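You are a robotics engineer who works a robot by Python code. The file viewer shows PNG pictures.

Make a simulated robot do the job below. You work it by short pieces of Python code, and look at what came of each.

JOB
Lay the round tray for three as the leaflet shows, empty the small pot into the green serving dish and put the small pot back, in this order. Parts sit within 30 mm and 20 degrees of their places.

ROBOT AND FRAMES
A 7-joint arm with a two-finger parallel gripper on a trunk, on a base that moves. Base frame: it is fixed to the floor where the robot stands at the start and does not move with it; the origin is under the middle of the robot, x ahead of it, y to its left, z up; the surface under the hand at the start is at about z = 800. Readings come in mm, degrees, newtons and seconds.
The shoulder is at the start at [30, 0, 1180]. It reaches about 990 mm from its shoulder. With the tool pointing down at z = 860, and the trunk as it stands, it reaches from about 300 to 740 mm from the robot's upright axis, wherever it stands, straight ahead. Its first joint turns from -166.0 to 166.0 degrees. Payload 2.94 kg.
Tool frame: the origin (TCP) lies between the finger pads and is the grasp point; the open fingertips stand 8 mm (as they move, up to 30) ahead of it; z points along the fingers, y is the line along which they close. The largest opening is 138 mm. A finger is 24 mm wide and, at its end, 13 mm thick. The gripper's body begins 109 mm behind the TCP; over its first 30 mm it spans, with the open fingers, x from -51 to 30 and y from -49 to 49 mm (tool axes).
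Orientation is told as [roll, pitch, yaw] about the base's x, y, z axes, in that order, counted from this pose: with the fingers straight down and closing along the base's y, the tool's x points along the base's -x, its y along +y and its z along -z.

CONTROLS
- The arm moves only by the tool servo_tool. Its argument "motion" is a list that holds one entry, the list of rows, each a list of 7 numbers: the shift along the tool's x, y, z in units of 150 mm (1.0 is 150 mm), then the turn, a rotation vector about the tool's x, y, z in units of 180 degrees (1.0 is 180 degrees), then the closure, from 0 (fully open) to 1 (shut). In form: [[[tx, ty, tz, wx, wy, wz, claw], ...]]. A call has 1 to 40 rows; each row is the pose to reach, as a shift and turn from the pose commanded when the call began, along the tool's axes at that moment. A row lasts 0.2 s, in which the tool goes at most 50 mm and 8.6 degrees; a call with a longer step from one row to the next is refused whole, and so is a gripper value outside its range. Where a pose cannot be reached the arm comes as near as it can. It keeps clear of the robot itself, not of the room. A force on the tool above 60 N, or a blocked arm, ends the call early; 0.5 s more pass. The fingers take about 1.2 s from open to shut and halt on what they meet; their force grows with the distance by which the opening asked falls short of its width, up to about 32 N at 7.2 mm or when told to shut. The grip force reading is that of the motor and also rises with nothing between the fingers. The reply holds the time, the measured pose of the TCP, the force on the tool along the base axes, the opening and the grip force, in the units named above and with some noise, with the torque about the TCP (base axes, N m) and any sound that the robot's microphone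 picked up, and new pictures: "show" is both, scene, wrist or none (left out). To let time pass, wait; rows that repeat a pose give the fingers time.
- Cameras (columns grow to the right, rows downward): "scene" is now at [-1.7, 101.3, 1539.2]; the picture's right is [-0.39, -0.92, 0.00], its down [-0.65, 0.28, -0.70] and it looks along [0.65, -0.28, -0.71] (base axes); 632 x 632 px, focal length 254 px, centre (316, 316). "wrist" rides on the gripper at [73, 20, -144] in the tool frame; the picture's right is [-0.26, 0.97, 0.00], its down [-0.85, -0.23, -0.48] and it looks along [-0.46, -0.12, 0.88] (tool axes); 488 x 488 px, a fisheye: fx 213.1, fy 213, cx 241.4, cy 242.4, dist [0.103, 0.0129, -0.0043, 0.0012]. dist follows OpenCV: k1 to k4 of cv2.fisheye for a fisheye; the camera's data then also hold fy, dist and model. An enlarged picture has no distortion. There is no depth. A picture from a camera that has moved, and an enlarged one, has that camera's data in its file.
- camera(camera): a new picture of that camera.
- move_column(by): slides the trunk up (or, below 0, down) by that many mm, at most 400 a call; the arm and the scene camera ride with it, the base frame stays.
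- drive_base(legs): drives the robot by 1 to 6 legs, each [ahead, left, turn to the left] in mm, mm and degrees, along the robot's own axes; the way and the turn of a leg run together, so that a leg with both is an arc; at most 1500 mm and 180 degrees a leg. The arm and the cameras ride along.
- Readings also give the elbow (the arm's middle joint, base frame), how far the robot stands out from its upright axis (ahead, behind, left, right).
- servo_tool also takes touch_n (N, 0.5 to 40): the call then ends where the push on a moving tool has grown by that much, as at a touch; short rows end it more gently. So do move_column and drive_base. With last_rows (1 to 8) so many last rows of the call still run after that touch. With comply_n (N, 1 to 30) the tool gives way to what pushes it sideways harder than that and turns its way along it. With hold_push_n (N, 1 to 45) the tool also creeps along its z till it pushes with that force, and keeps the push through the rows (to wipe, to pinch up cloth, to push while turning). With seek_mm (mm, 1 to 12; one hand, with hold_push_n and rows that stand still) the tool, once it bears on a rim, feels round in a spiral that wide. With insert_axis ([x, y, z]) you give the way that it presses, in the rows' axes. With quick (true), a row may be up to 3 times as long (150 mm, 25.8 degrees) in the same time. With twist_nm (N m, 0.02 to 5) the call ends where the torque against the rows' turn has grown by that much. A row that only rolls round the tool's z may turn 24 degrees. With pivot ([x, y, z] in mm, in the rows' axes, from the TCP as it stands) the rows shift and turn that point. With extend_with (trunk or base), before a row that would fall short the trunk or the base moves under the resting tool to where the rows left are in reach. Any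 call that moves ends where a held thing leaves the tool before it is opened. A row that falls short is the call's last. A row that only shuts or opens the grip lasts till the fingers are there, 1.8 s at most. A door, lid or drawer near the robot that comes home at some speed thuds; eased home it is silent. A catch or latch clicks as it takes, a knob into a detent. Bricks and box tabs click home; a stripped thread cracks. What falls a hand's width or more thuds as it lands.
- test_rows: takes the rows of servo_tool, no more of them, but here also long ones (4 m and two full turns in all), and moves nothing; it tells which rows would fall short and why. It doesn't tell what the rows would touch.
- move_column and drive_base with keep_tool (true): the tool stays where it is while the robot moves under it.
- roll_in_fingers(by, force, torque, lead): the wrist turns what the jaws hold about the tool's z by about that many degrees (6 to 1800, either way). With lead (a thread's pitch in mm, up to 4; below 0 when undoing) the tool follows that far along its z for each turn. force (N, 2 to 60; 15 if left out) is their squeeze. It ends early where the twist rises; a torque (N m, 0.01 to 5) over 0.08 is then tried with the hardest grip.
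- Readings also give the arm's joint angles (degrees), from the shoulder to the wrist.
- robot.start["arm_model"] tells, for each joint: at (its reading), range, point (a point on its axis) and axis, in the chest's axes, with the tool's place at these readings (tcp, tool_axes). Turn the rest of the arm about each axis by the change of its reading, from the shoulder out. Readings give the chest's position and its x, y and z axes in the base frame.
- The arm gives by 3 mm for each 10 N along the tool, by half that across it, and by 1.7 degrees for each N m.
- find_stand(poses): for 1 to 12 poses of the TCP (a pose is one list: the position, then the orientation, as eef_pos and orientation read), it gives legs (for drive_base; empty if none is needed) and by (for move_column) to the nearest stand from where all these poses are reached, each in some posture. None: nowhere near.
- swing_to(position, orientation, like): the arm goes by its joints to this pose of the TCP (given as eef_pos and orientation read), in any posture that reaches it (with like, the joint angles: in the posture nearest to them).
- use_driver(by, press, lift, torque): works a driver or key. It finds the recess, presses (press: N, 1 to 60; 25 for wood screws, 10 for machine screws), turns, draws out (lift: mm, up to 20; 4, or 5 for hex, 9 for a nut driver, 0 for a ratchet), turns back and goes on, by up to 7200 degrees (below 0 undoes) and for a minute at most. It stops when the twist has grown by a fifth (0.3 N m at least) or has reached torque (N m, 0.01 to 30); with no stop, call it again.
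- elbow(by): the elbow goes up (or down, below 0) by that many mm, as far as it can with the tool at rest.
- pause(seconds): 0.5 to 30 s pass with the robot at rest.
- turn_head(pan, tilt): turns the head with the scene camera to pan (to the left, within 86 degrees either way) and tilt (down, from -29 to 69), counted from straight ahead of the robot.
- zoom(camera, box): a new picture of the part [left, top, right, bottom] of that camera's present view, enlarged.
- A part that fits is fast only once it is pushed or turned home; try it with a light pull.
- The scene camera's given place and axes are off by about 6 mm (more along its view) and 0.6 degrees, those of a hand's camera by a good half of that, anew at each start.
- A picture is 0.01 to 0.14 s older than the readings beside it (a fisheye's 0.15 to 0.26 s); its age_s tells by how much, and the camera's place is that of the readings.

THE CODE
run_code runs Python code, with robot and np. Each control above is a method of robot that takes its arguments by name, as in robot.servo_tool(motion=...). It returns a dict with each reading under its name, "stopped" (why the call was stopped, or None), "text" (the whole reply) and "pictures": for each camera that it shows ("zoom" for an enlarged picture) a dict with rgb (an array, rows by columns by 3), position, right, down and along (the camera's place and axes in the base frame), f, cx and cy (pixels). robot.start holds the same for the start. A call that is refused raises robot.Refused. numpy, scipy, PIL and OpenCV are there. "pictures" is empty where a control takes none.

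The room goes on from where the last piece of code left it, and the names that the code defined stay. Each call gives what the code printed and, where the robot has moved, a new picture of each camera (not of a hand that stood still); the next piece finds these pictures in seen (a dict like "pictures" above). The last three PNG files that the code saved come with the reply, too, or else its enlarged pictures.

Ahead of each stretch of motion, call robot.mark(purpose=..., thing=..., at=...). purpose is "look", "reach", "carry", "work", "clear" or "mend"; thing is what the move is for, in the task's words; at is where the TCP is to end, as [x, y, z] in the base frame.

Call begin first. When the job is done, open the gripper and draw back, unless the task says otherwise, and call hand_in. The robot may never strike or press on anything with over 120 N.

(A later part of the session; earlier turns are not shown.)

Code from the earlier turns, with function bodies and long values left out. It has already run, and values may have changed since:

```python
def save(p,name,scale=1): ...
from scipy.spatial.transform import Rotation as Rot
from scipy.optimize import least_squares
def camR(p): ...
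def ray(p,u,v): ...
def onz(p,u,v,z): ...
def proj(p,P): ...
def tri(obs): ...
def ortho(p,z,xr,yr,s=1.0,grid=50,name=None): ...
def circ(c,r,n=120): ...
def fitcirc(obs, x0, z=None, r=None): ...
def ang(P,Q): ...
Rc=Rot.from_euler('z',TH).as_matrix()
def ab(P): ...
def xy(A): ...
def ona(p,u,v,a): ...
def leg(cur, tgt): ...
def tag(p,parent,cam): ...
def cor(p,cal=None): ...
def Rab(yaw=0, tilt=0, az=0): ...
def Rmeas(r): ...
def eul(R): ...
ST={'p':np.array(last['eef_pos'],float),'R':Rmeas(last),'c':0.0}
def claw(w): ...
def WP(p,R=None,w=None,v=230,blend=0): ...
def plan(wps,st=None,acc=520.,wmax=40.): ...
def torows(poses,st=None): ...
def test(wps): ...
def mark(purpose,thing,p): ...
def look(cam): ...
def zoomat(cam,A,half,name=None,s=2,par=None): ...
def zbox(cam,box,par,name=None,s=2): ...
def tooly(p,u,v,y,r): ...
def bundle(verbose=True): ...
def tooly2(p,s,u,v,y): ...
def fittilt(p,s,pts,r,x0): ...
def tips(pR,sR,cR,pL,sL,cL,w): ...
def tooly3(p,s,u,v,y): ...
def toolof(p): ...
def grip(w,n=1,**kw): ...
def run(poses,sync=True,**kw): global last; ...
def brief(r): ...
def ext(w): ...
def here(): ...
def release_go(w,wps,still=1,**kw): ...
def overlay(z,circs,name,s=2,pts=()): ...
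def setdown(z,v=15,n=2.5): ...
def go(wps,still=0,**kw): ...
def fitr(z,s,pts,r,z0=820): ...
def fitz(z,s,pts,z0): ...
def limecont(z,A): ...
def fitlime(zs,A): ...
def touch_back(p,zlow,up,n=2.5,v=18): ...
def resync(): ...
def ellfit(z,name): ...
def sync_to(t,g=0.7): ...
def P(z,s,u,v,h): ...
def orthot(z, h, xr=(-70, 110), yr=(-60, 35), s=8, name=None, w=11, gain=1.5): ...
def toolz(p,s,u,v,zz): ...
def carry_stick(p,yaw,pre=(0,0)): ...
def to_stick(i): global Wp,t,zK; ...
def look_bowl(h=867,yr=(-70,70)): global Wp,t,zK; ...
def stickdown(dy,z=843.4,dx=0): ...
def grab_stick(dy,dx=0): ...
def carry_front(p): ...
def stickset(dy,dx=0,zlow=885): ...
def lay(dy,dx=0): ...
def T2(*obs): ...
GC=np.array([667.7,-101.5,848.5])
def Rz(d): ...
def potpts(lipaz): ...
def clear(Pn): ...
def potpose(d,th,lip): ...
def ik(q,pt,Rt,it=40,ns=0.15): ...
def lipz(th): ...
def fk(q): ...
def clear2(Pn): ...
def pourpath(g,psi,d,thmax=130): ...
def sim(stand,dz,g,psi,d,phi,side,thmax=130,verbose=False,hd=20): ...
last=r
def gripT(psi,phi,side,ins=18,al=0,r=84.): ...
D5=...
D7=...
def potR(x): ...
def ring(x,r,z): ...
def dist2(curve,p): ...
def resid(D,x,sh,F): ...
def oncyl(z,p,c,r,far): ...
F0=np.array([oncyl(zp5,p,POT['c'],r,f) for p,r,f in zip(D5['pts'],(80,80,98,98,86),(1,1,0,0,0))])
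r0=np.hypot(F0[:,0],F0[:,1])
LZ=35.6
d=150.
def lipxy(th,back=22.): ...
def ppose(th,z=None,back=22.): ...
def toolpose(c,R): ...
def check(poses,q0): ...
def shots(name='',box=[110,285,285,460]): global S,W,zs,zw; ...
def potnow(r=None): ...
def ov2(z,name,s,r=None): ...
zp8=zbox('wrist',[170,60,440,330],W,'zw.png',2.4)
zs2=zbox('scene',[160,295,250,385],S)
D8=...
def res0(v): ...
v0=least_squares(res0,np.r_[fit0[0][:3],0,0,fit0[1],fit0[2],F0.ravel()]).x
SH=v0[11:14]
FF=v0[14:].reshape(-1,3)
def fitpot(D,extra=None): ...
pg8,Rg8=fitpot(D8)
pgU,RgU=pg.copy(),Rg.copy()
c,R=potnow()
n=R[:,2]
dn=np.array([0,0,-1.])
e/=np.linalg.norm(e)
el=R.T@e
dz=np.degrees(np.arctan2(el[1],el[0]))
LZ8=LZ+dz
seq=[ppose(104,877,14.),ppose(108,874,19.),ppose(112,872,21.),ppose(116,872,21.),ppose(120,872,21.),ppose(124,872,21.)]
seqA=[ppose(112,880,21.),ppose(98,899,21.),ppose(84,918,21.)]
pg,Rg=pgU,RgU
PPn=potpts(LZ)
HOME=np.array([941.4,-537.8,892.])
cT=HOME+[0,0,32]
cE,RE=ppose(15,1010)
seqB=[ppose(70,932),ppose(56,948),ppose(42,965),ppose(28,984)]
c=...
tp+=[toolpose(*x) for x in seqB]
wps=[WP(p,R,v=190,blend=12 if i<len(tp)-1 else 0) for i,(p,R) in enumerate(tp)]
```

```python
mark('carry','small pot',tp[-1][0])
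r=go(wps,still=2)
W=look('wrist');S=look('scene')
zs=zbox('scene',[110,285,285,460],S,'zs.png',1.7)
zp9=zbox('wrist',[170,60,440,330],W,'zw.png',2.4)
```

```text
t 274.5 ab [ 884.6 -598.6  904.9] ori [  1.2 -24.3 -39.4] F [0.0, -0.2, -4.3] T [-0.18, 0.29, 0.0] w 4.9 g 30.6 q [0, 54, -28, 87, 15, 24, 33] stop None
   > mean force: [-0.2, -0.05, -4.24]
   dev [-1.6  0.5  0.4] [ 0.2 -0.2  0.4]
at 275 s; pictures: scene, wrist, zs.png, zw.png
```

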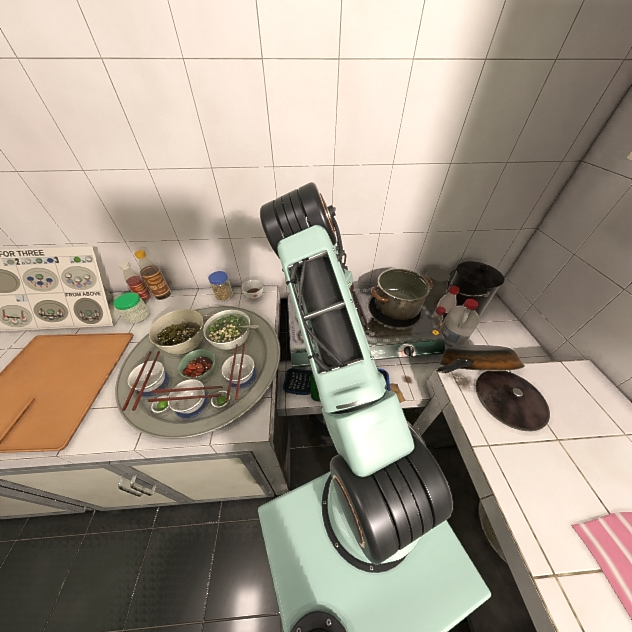

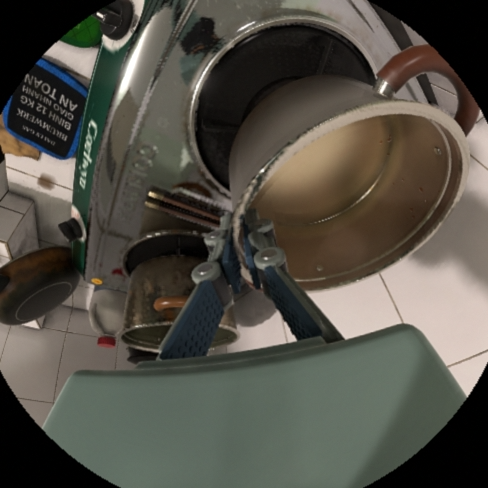

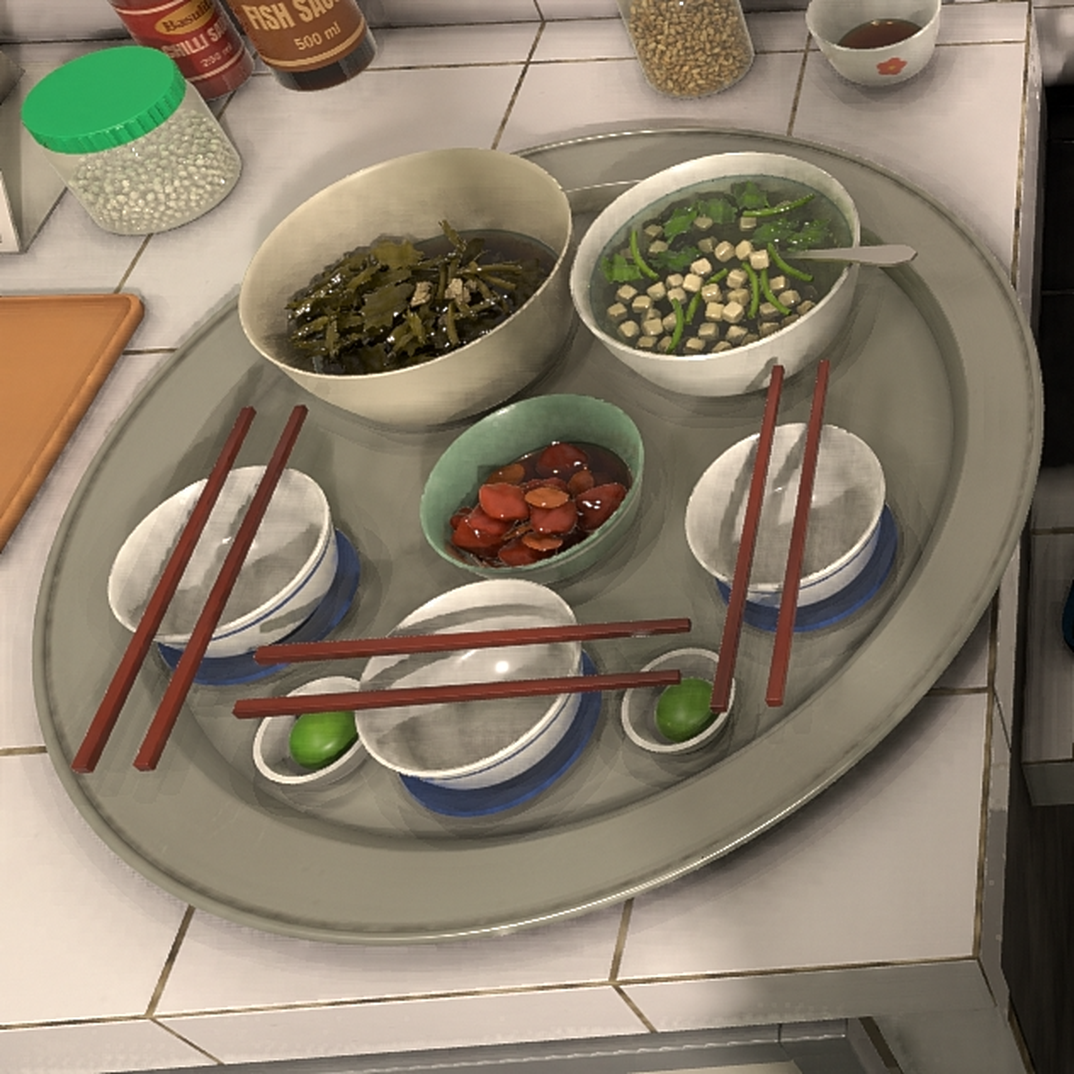

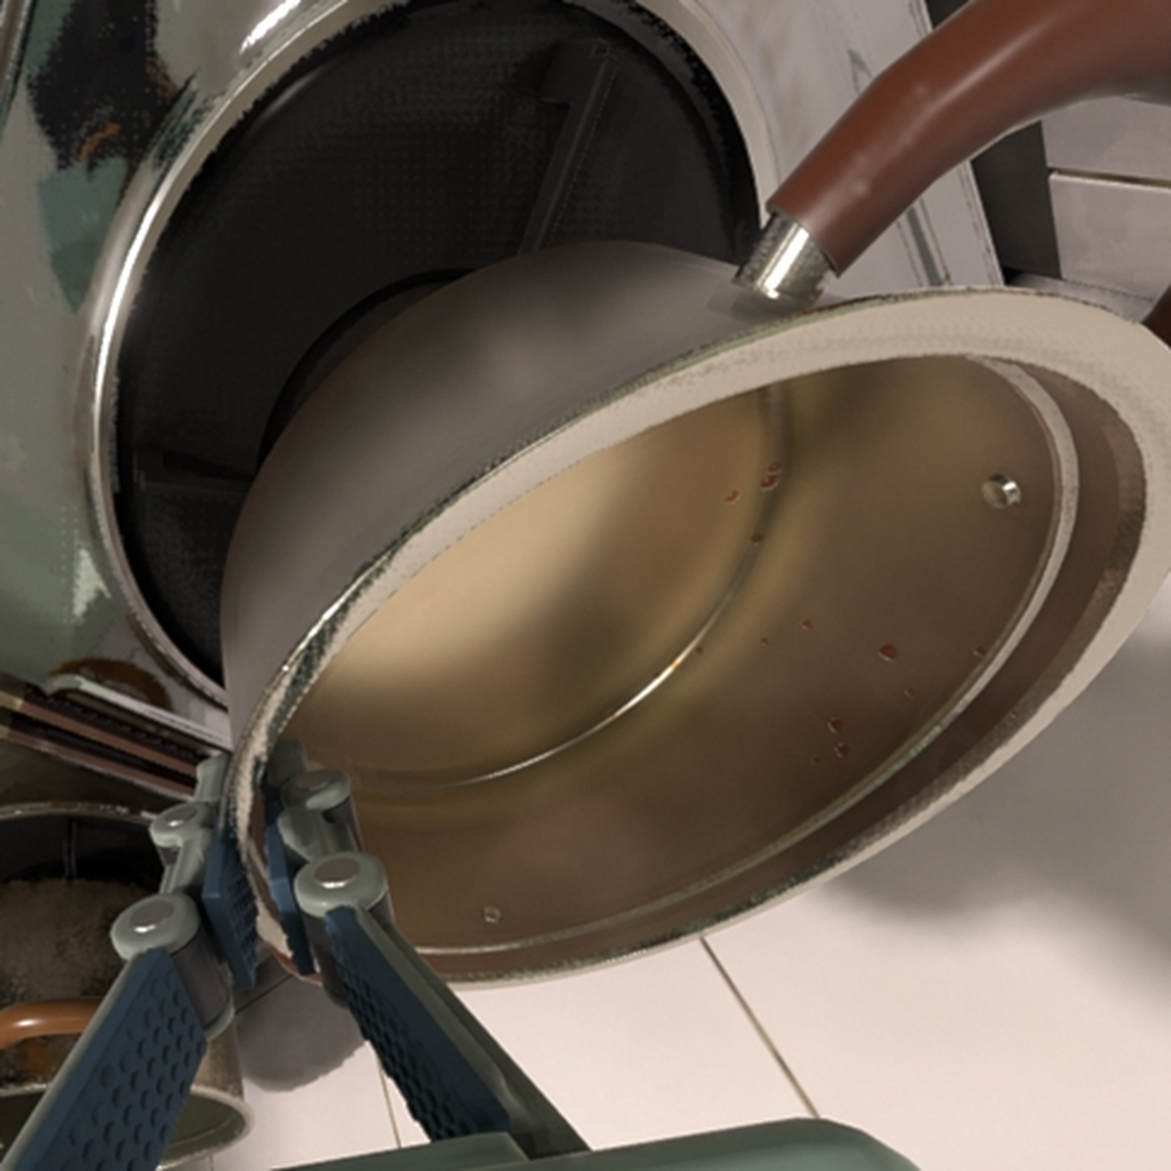

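```python
D9=dict(z=zp9,out=[(1000,286),(900,293),(780,323),(640,382),(500,465),(350,600),(265,712),(224,830),(480,989),(620,965),(755,917),(960,795),(1120,640)],
 inn=[(950,354),(850,363),(720,402),(600,455),(500,513),(380,615),(1146,495),(1118,410)],
 sil=[(605,240),(470,272),(320,378),(243,505),(221,615)],
 pts=[(1000,491),(491,914),(767,206),(838,276),(734,279)])
pg,Rg=fitpot(D9)
c,R=potnow();print(c.round(1),Rot.from_matrix(R).as_euler('ZYX',degrees=True).round(1))
pT,RT=toolpose(HOME,Rz(LZ));print(pT.round(1),here().round(1))
```

```text
rms 1.86 dc(pot frame) [-0.1  0.3  0. ] drot [-1.4 -0.3 -0.2]
[ 939.  -536.8  924.9] [35.9 -0.5 -1.3]
[ 886.3 -599.1  872.4] [ 886.2 -599.1  904.5]
at 275 s; pictures: none, as the robot has not moved
```

```python
mark('carry','small pot',pT)
r=go([WP(pT+[0.5,0,10],RT,v=25,blend=3),WP(pT+[0.5,0,-8],RT,v=14)],touch_n=3.5)
```

```text
t 277.3 ab [ 885.  -598.3  872.6] ori [  1.6 -22.9 -39.8] F [1.1, 0.1, -3.4] T [-0.11, 0.3, -0.04] w 4.9 g 30.6 q [2, 57, -26, 86, 16, 23, 32] stop stopped in row 11: the force on the tool changed by as much as was asked; the commanded pose now lies on the row's line, as far along as the tool got
   > stopped in row 11: the force on the tool changed by as much as was asked; the commanded pose now lies on the row's line, as far along as the tool got
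at 277 s; pictures: scene, wrist
```

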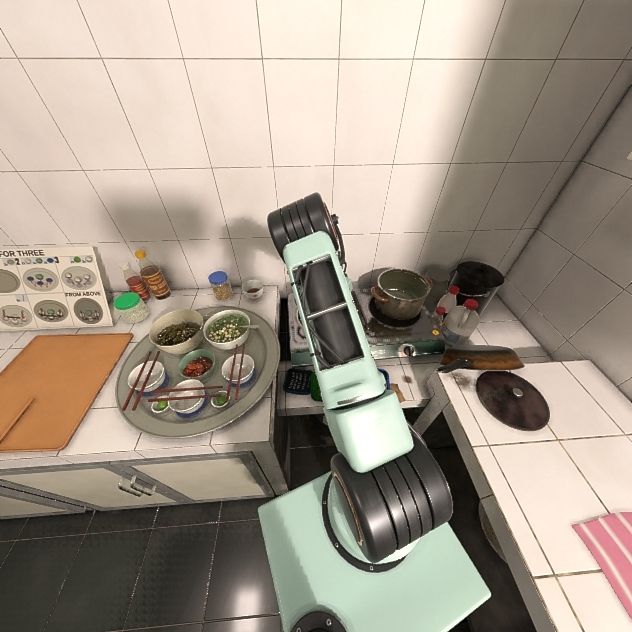

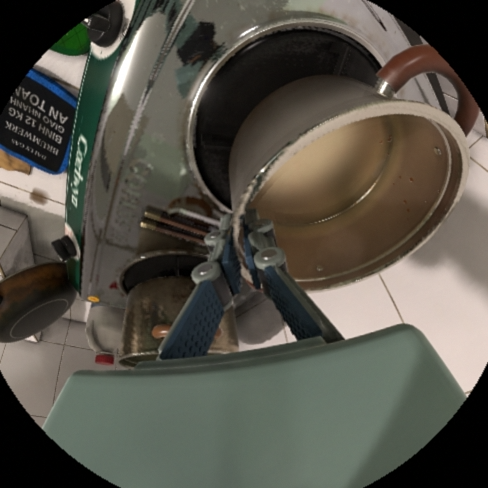

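```python
h=here(); end=np.array([790,-610,1070.])
mark('clear','small pot',end)
grip(40)
zt=Rc.T@ST['R'][:,2]
r=go([WP(h+[0,0,22]-25*zt,v=90,blend=20),WP(h+[-15,0,70]-40*zt,w=60,v=200,blend=40),WP(end,w=80)],still=2)
W=look('wrist');S=look('scene')
zw=zoomat('wrist',HOME-[0,0,30],85,'zw.png',2.2,W)
overlay(zw,[np.r_[HOME,90.5]],'o1.png',2.2)
```

```text
t 278.0 ab [ 884.7 -597.9  873.1] ori [  1.5 -23.  -39.6] F [-0.5, -0.3, 0.4] T [-0.02, -0.01, -0.01] w 40.3 g 0.0 q [2, 57, -26, 86, 16, 23, 32] stop None
   > mean force: [-0.11, 0.21, -0.28]
t 281.1 ab [ 788.8 -610.4 1069.6] ori [  1.4 -22.8 -39.6] F [-0.3, 0.0, 0.9] T [0.01, 0.02, 0.01] w 79.8 g 0.1 q [-10, 26, -38, 105, 6, 35, 32] stop None
   > mean force: [-0.29, -0.2, -0.07]
at 281 s; pictures: scene, wrist, zw.png, o1.png
```

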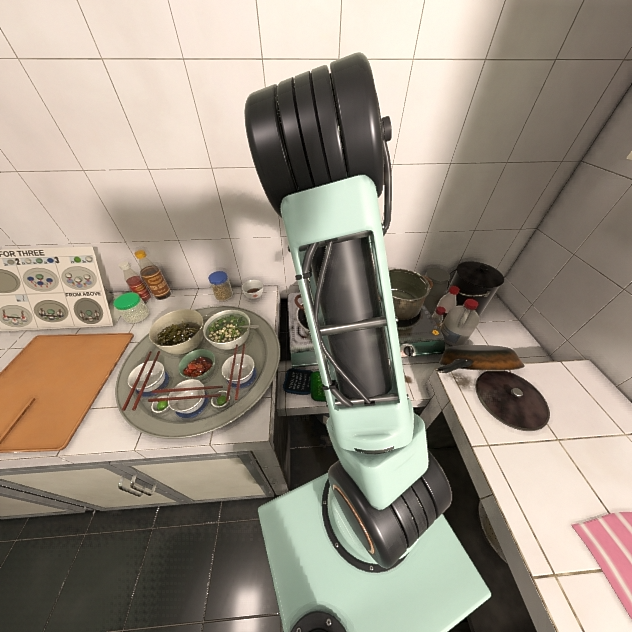

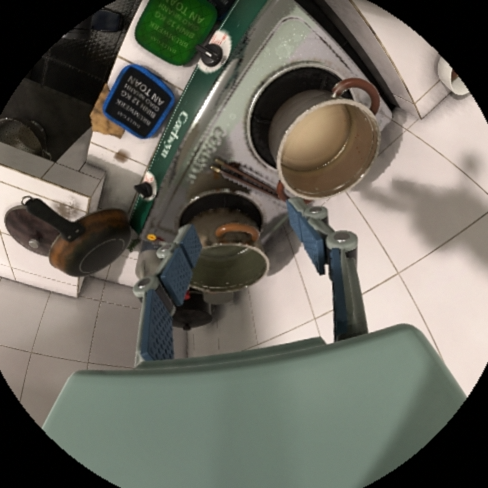

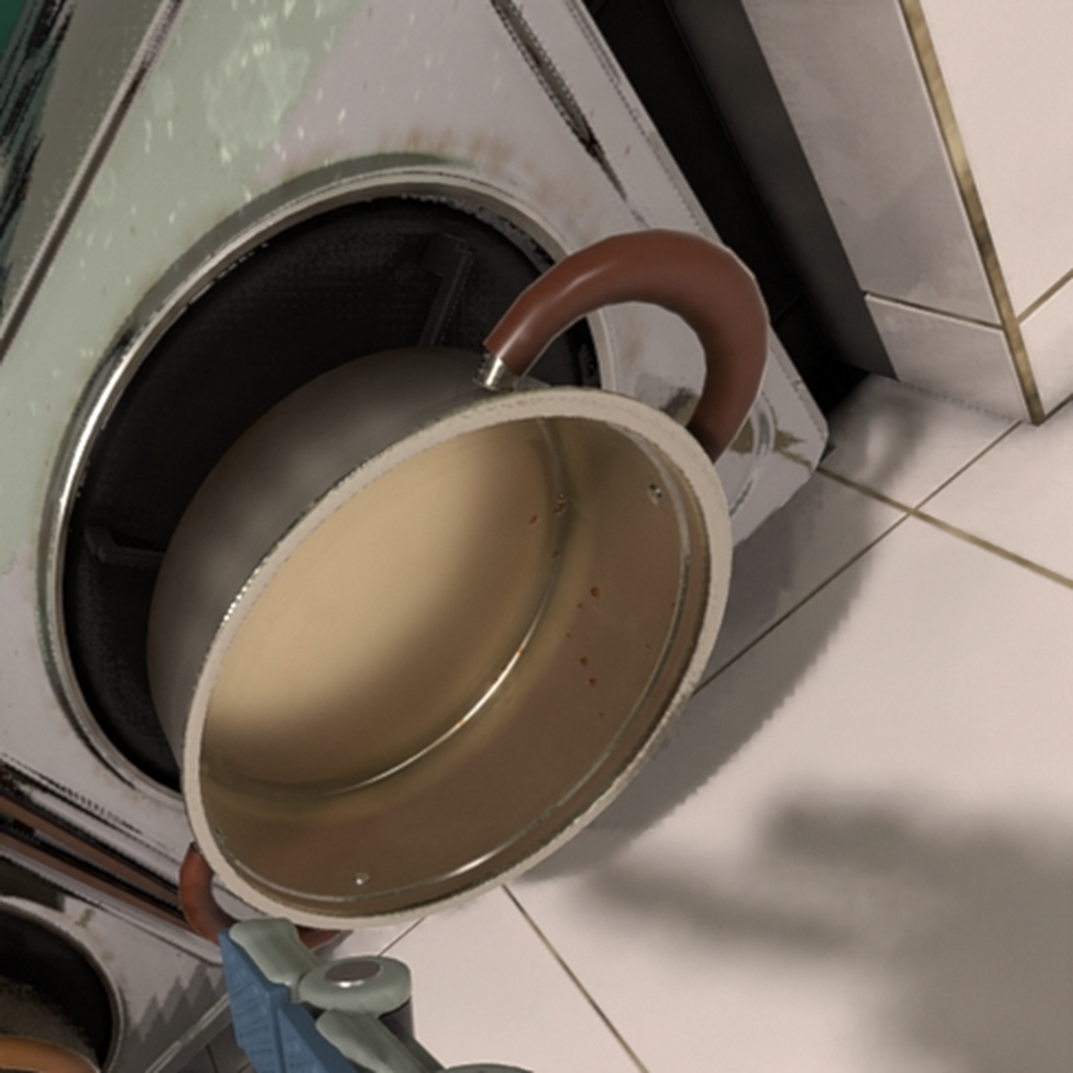

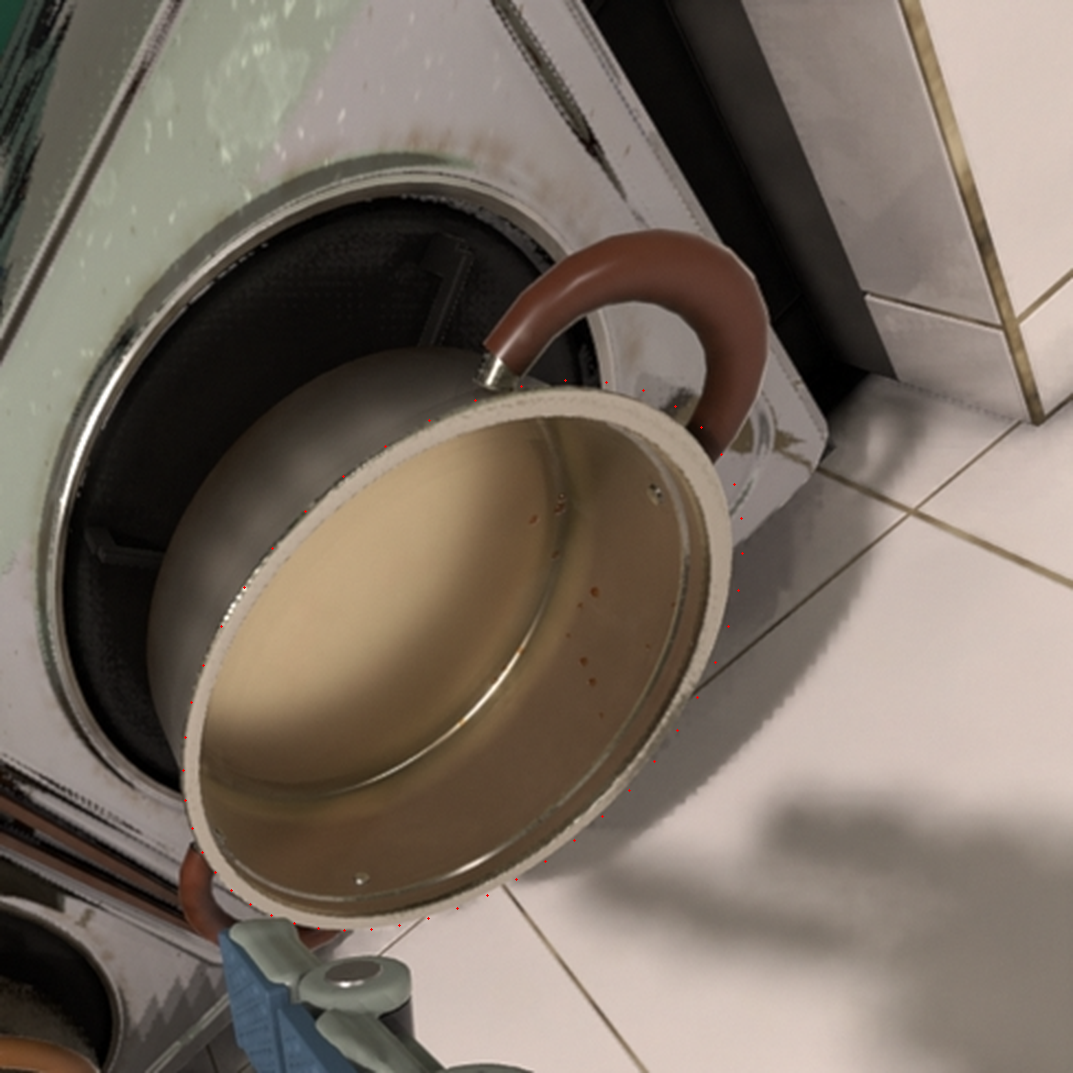

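```python
S=look('scene')
zbox('scene',[100,280,300,480],S,'a.png',1.7)
zbox('scene',[165,332,230,397],S,'b.png',1.5)
zbox('scene',[0,235,112,347],S,'c.png',1.6)
```

```text
at 281 s; pictures: a.png, b.png, c.png
```

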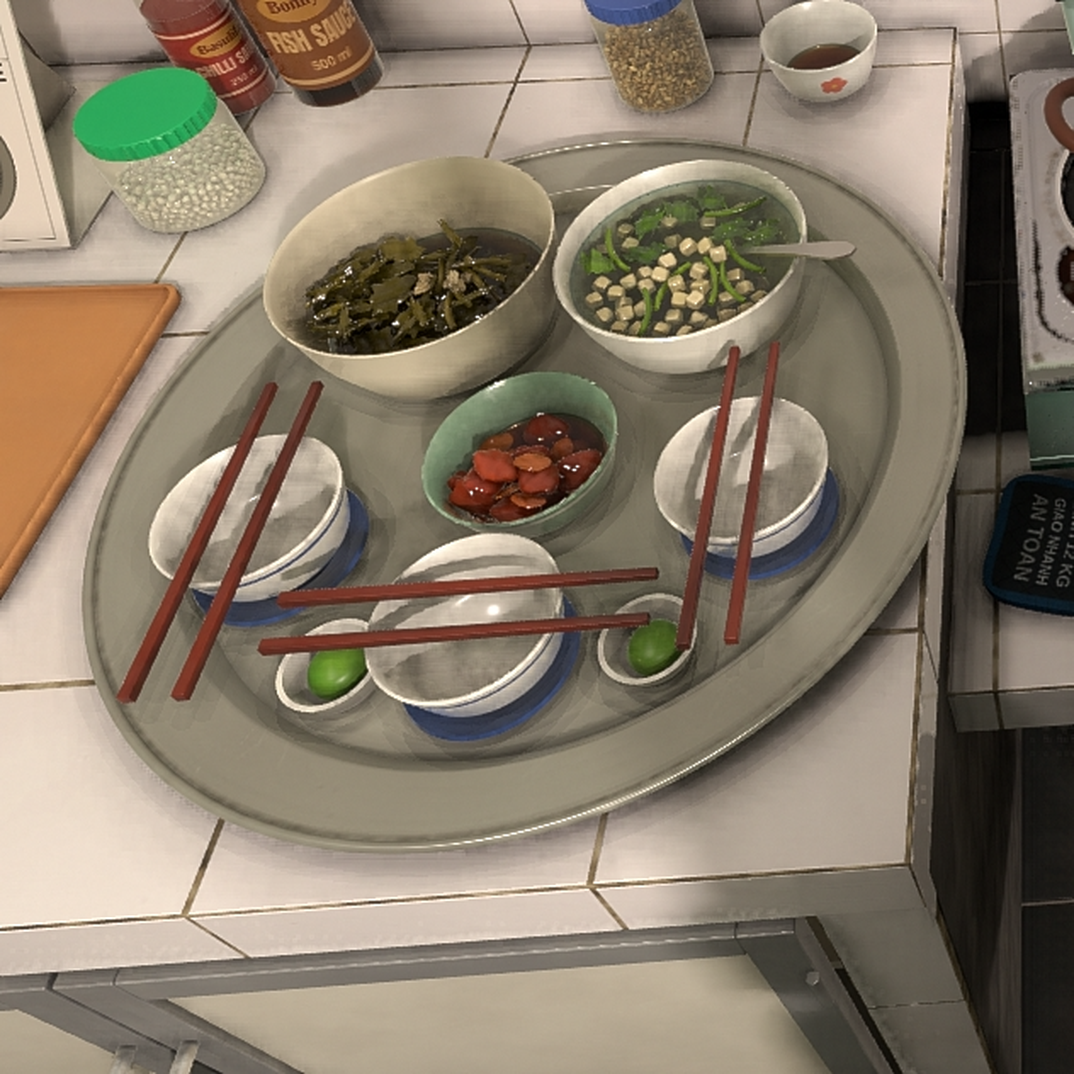

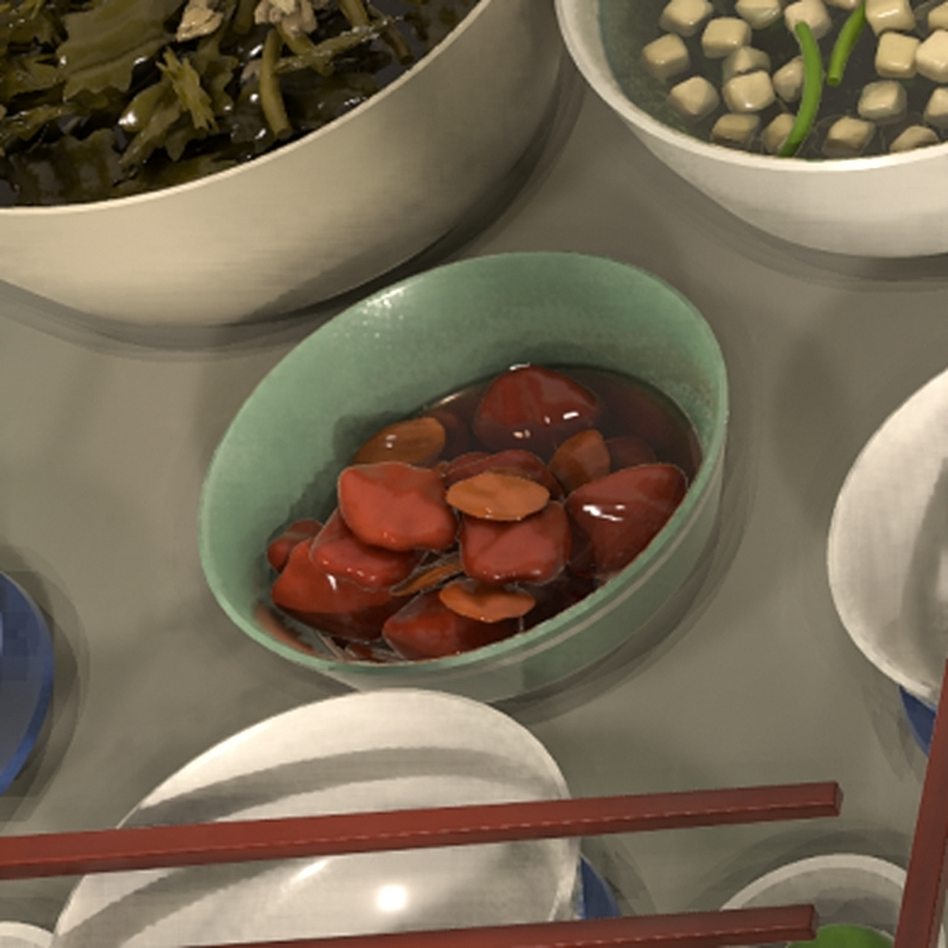

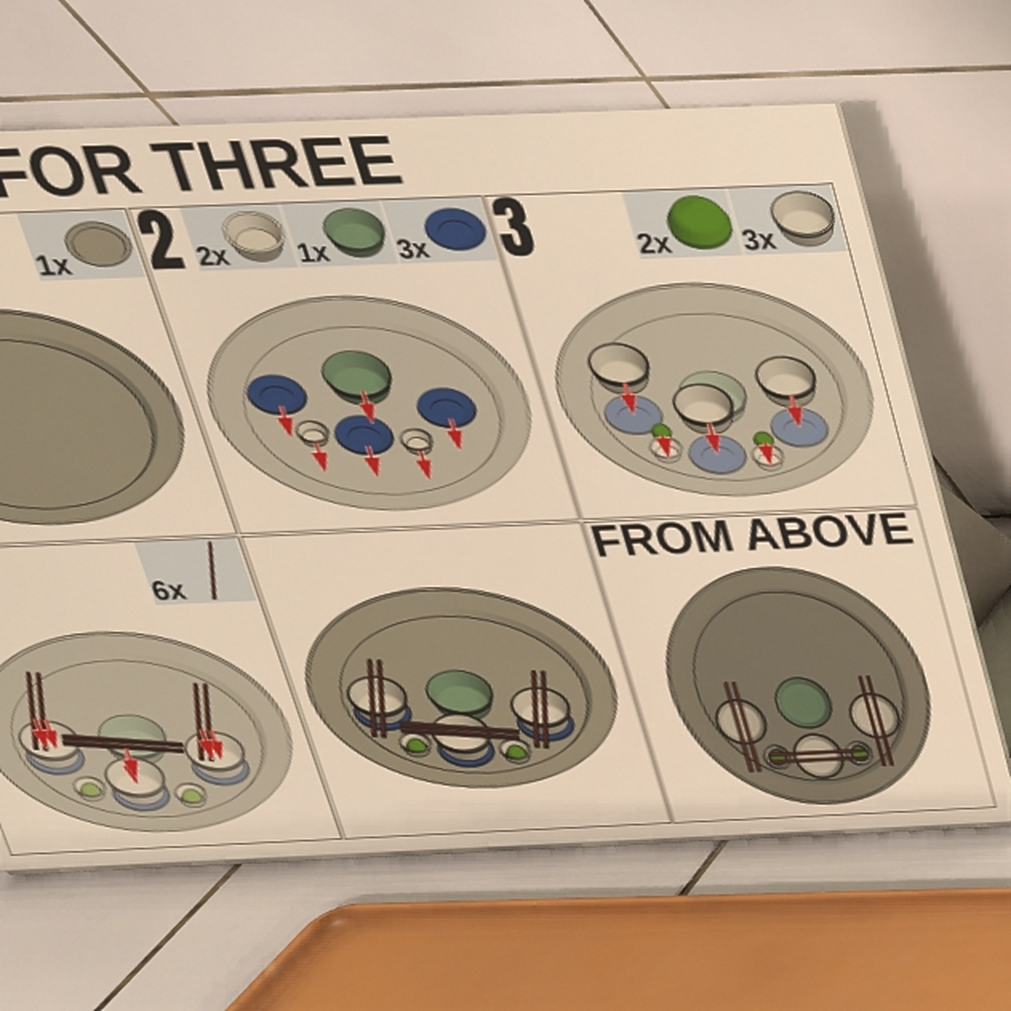

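Request:
hand_in()

```text
Handed in.
```

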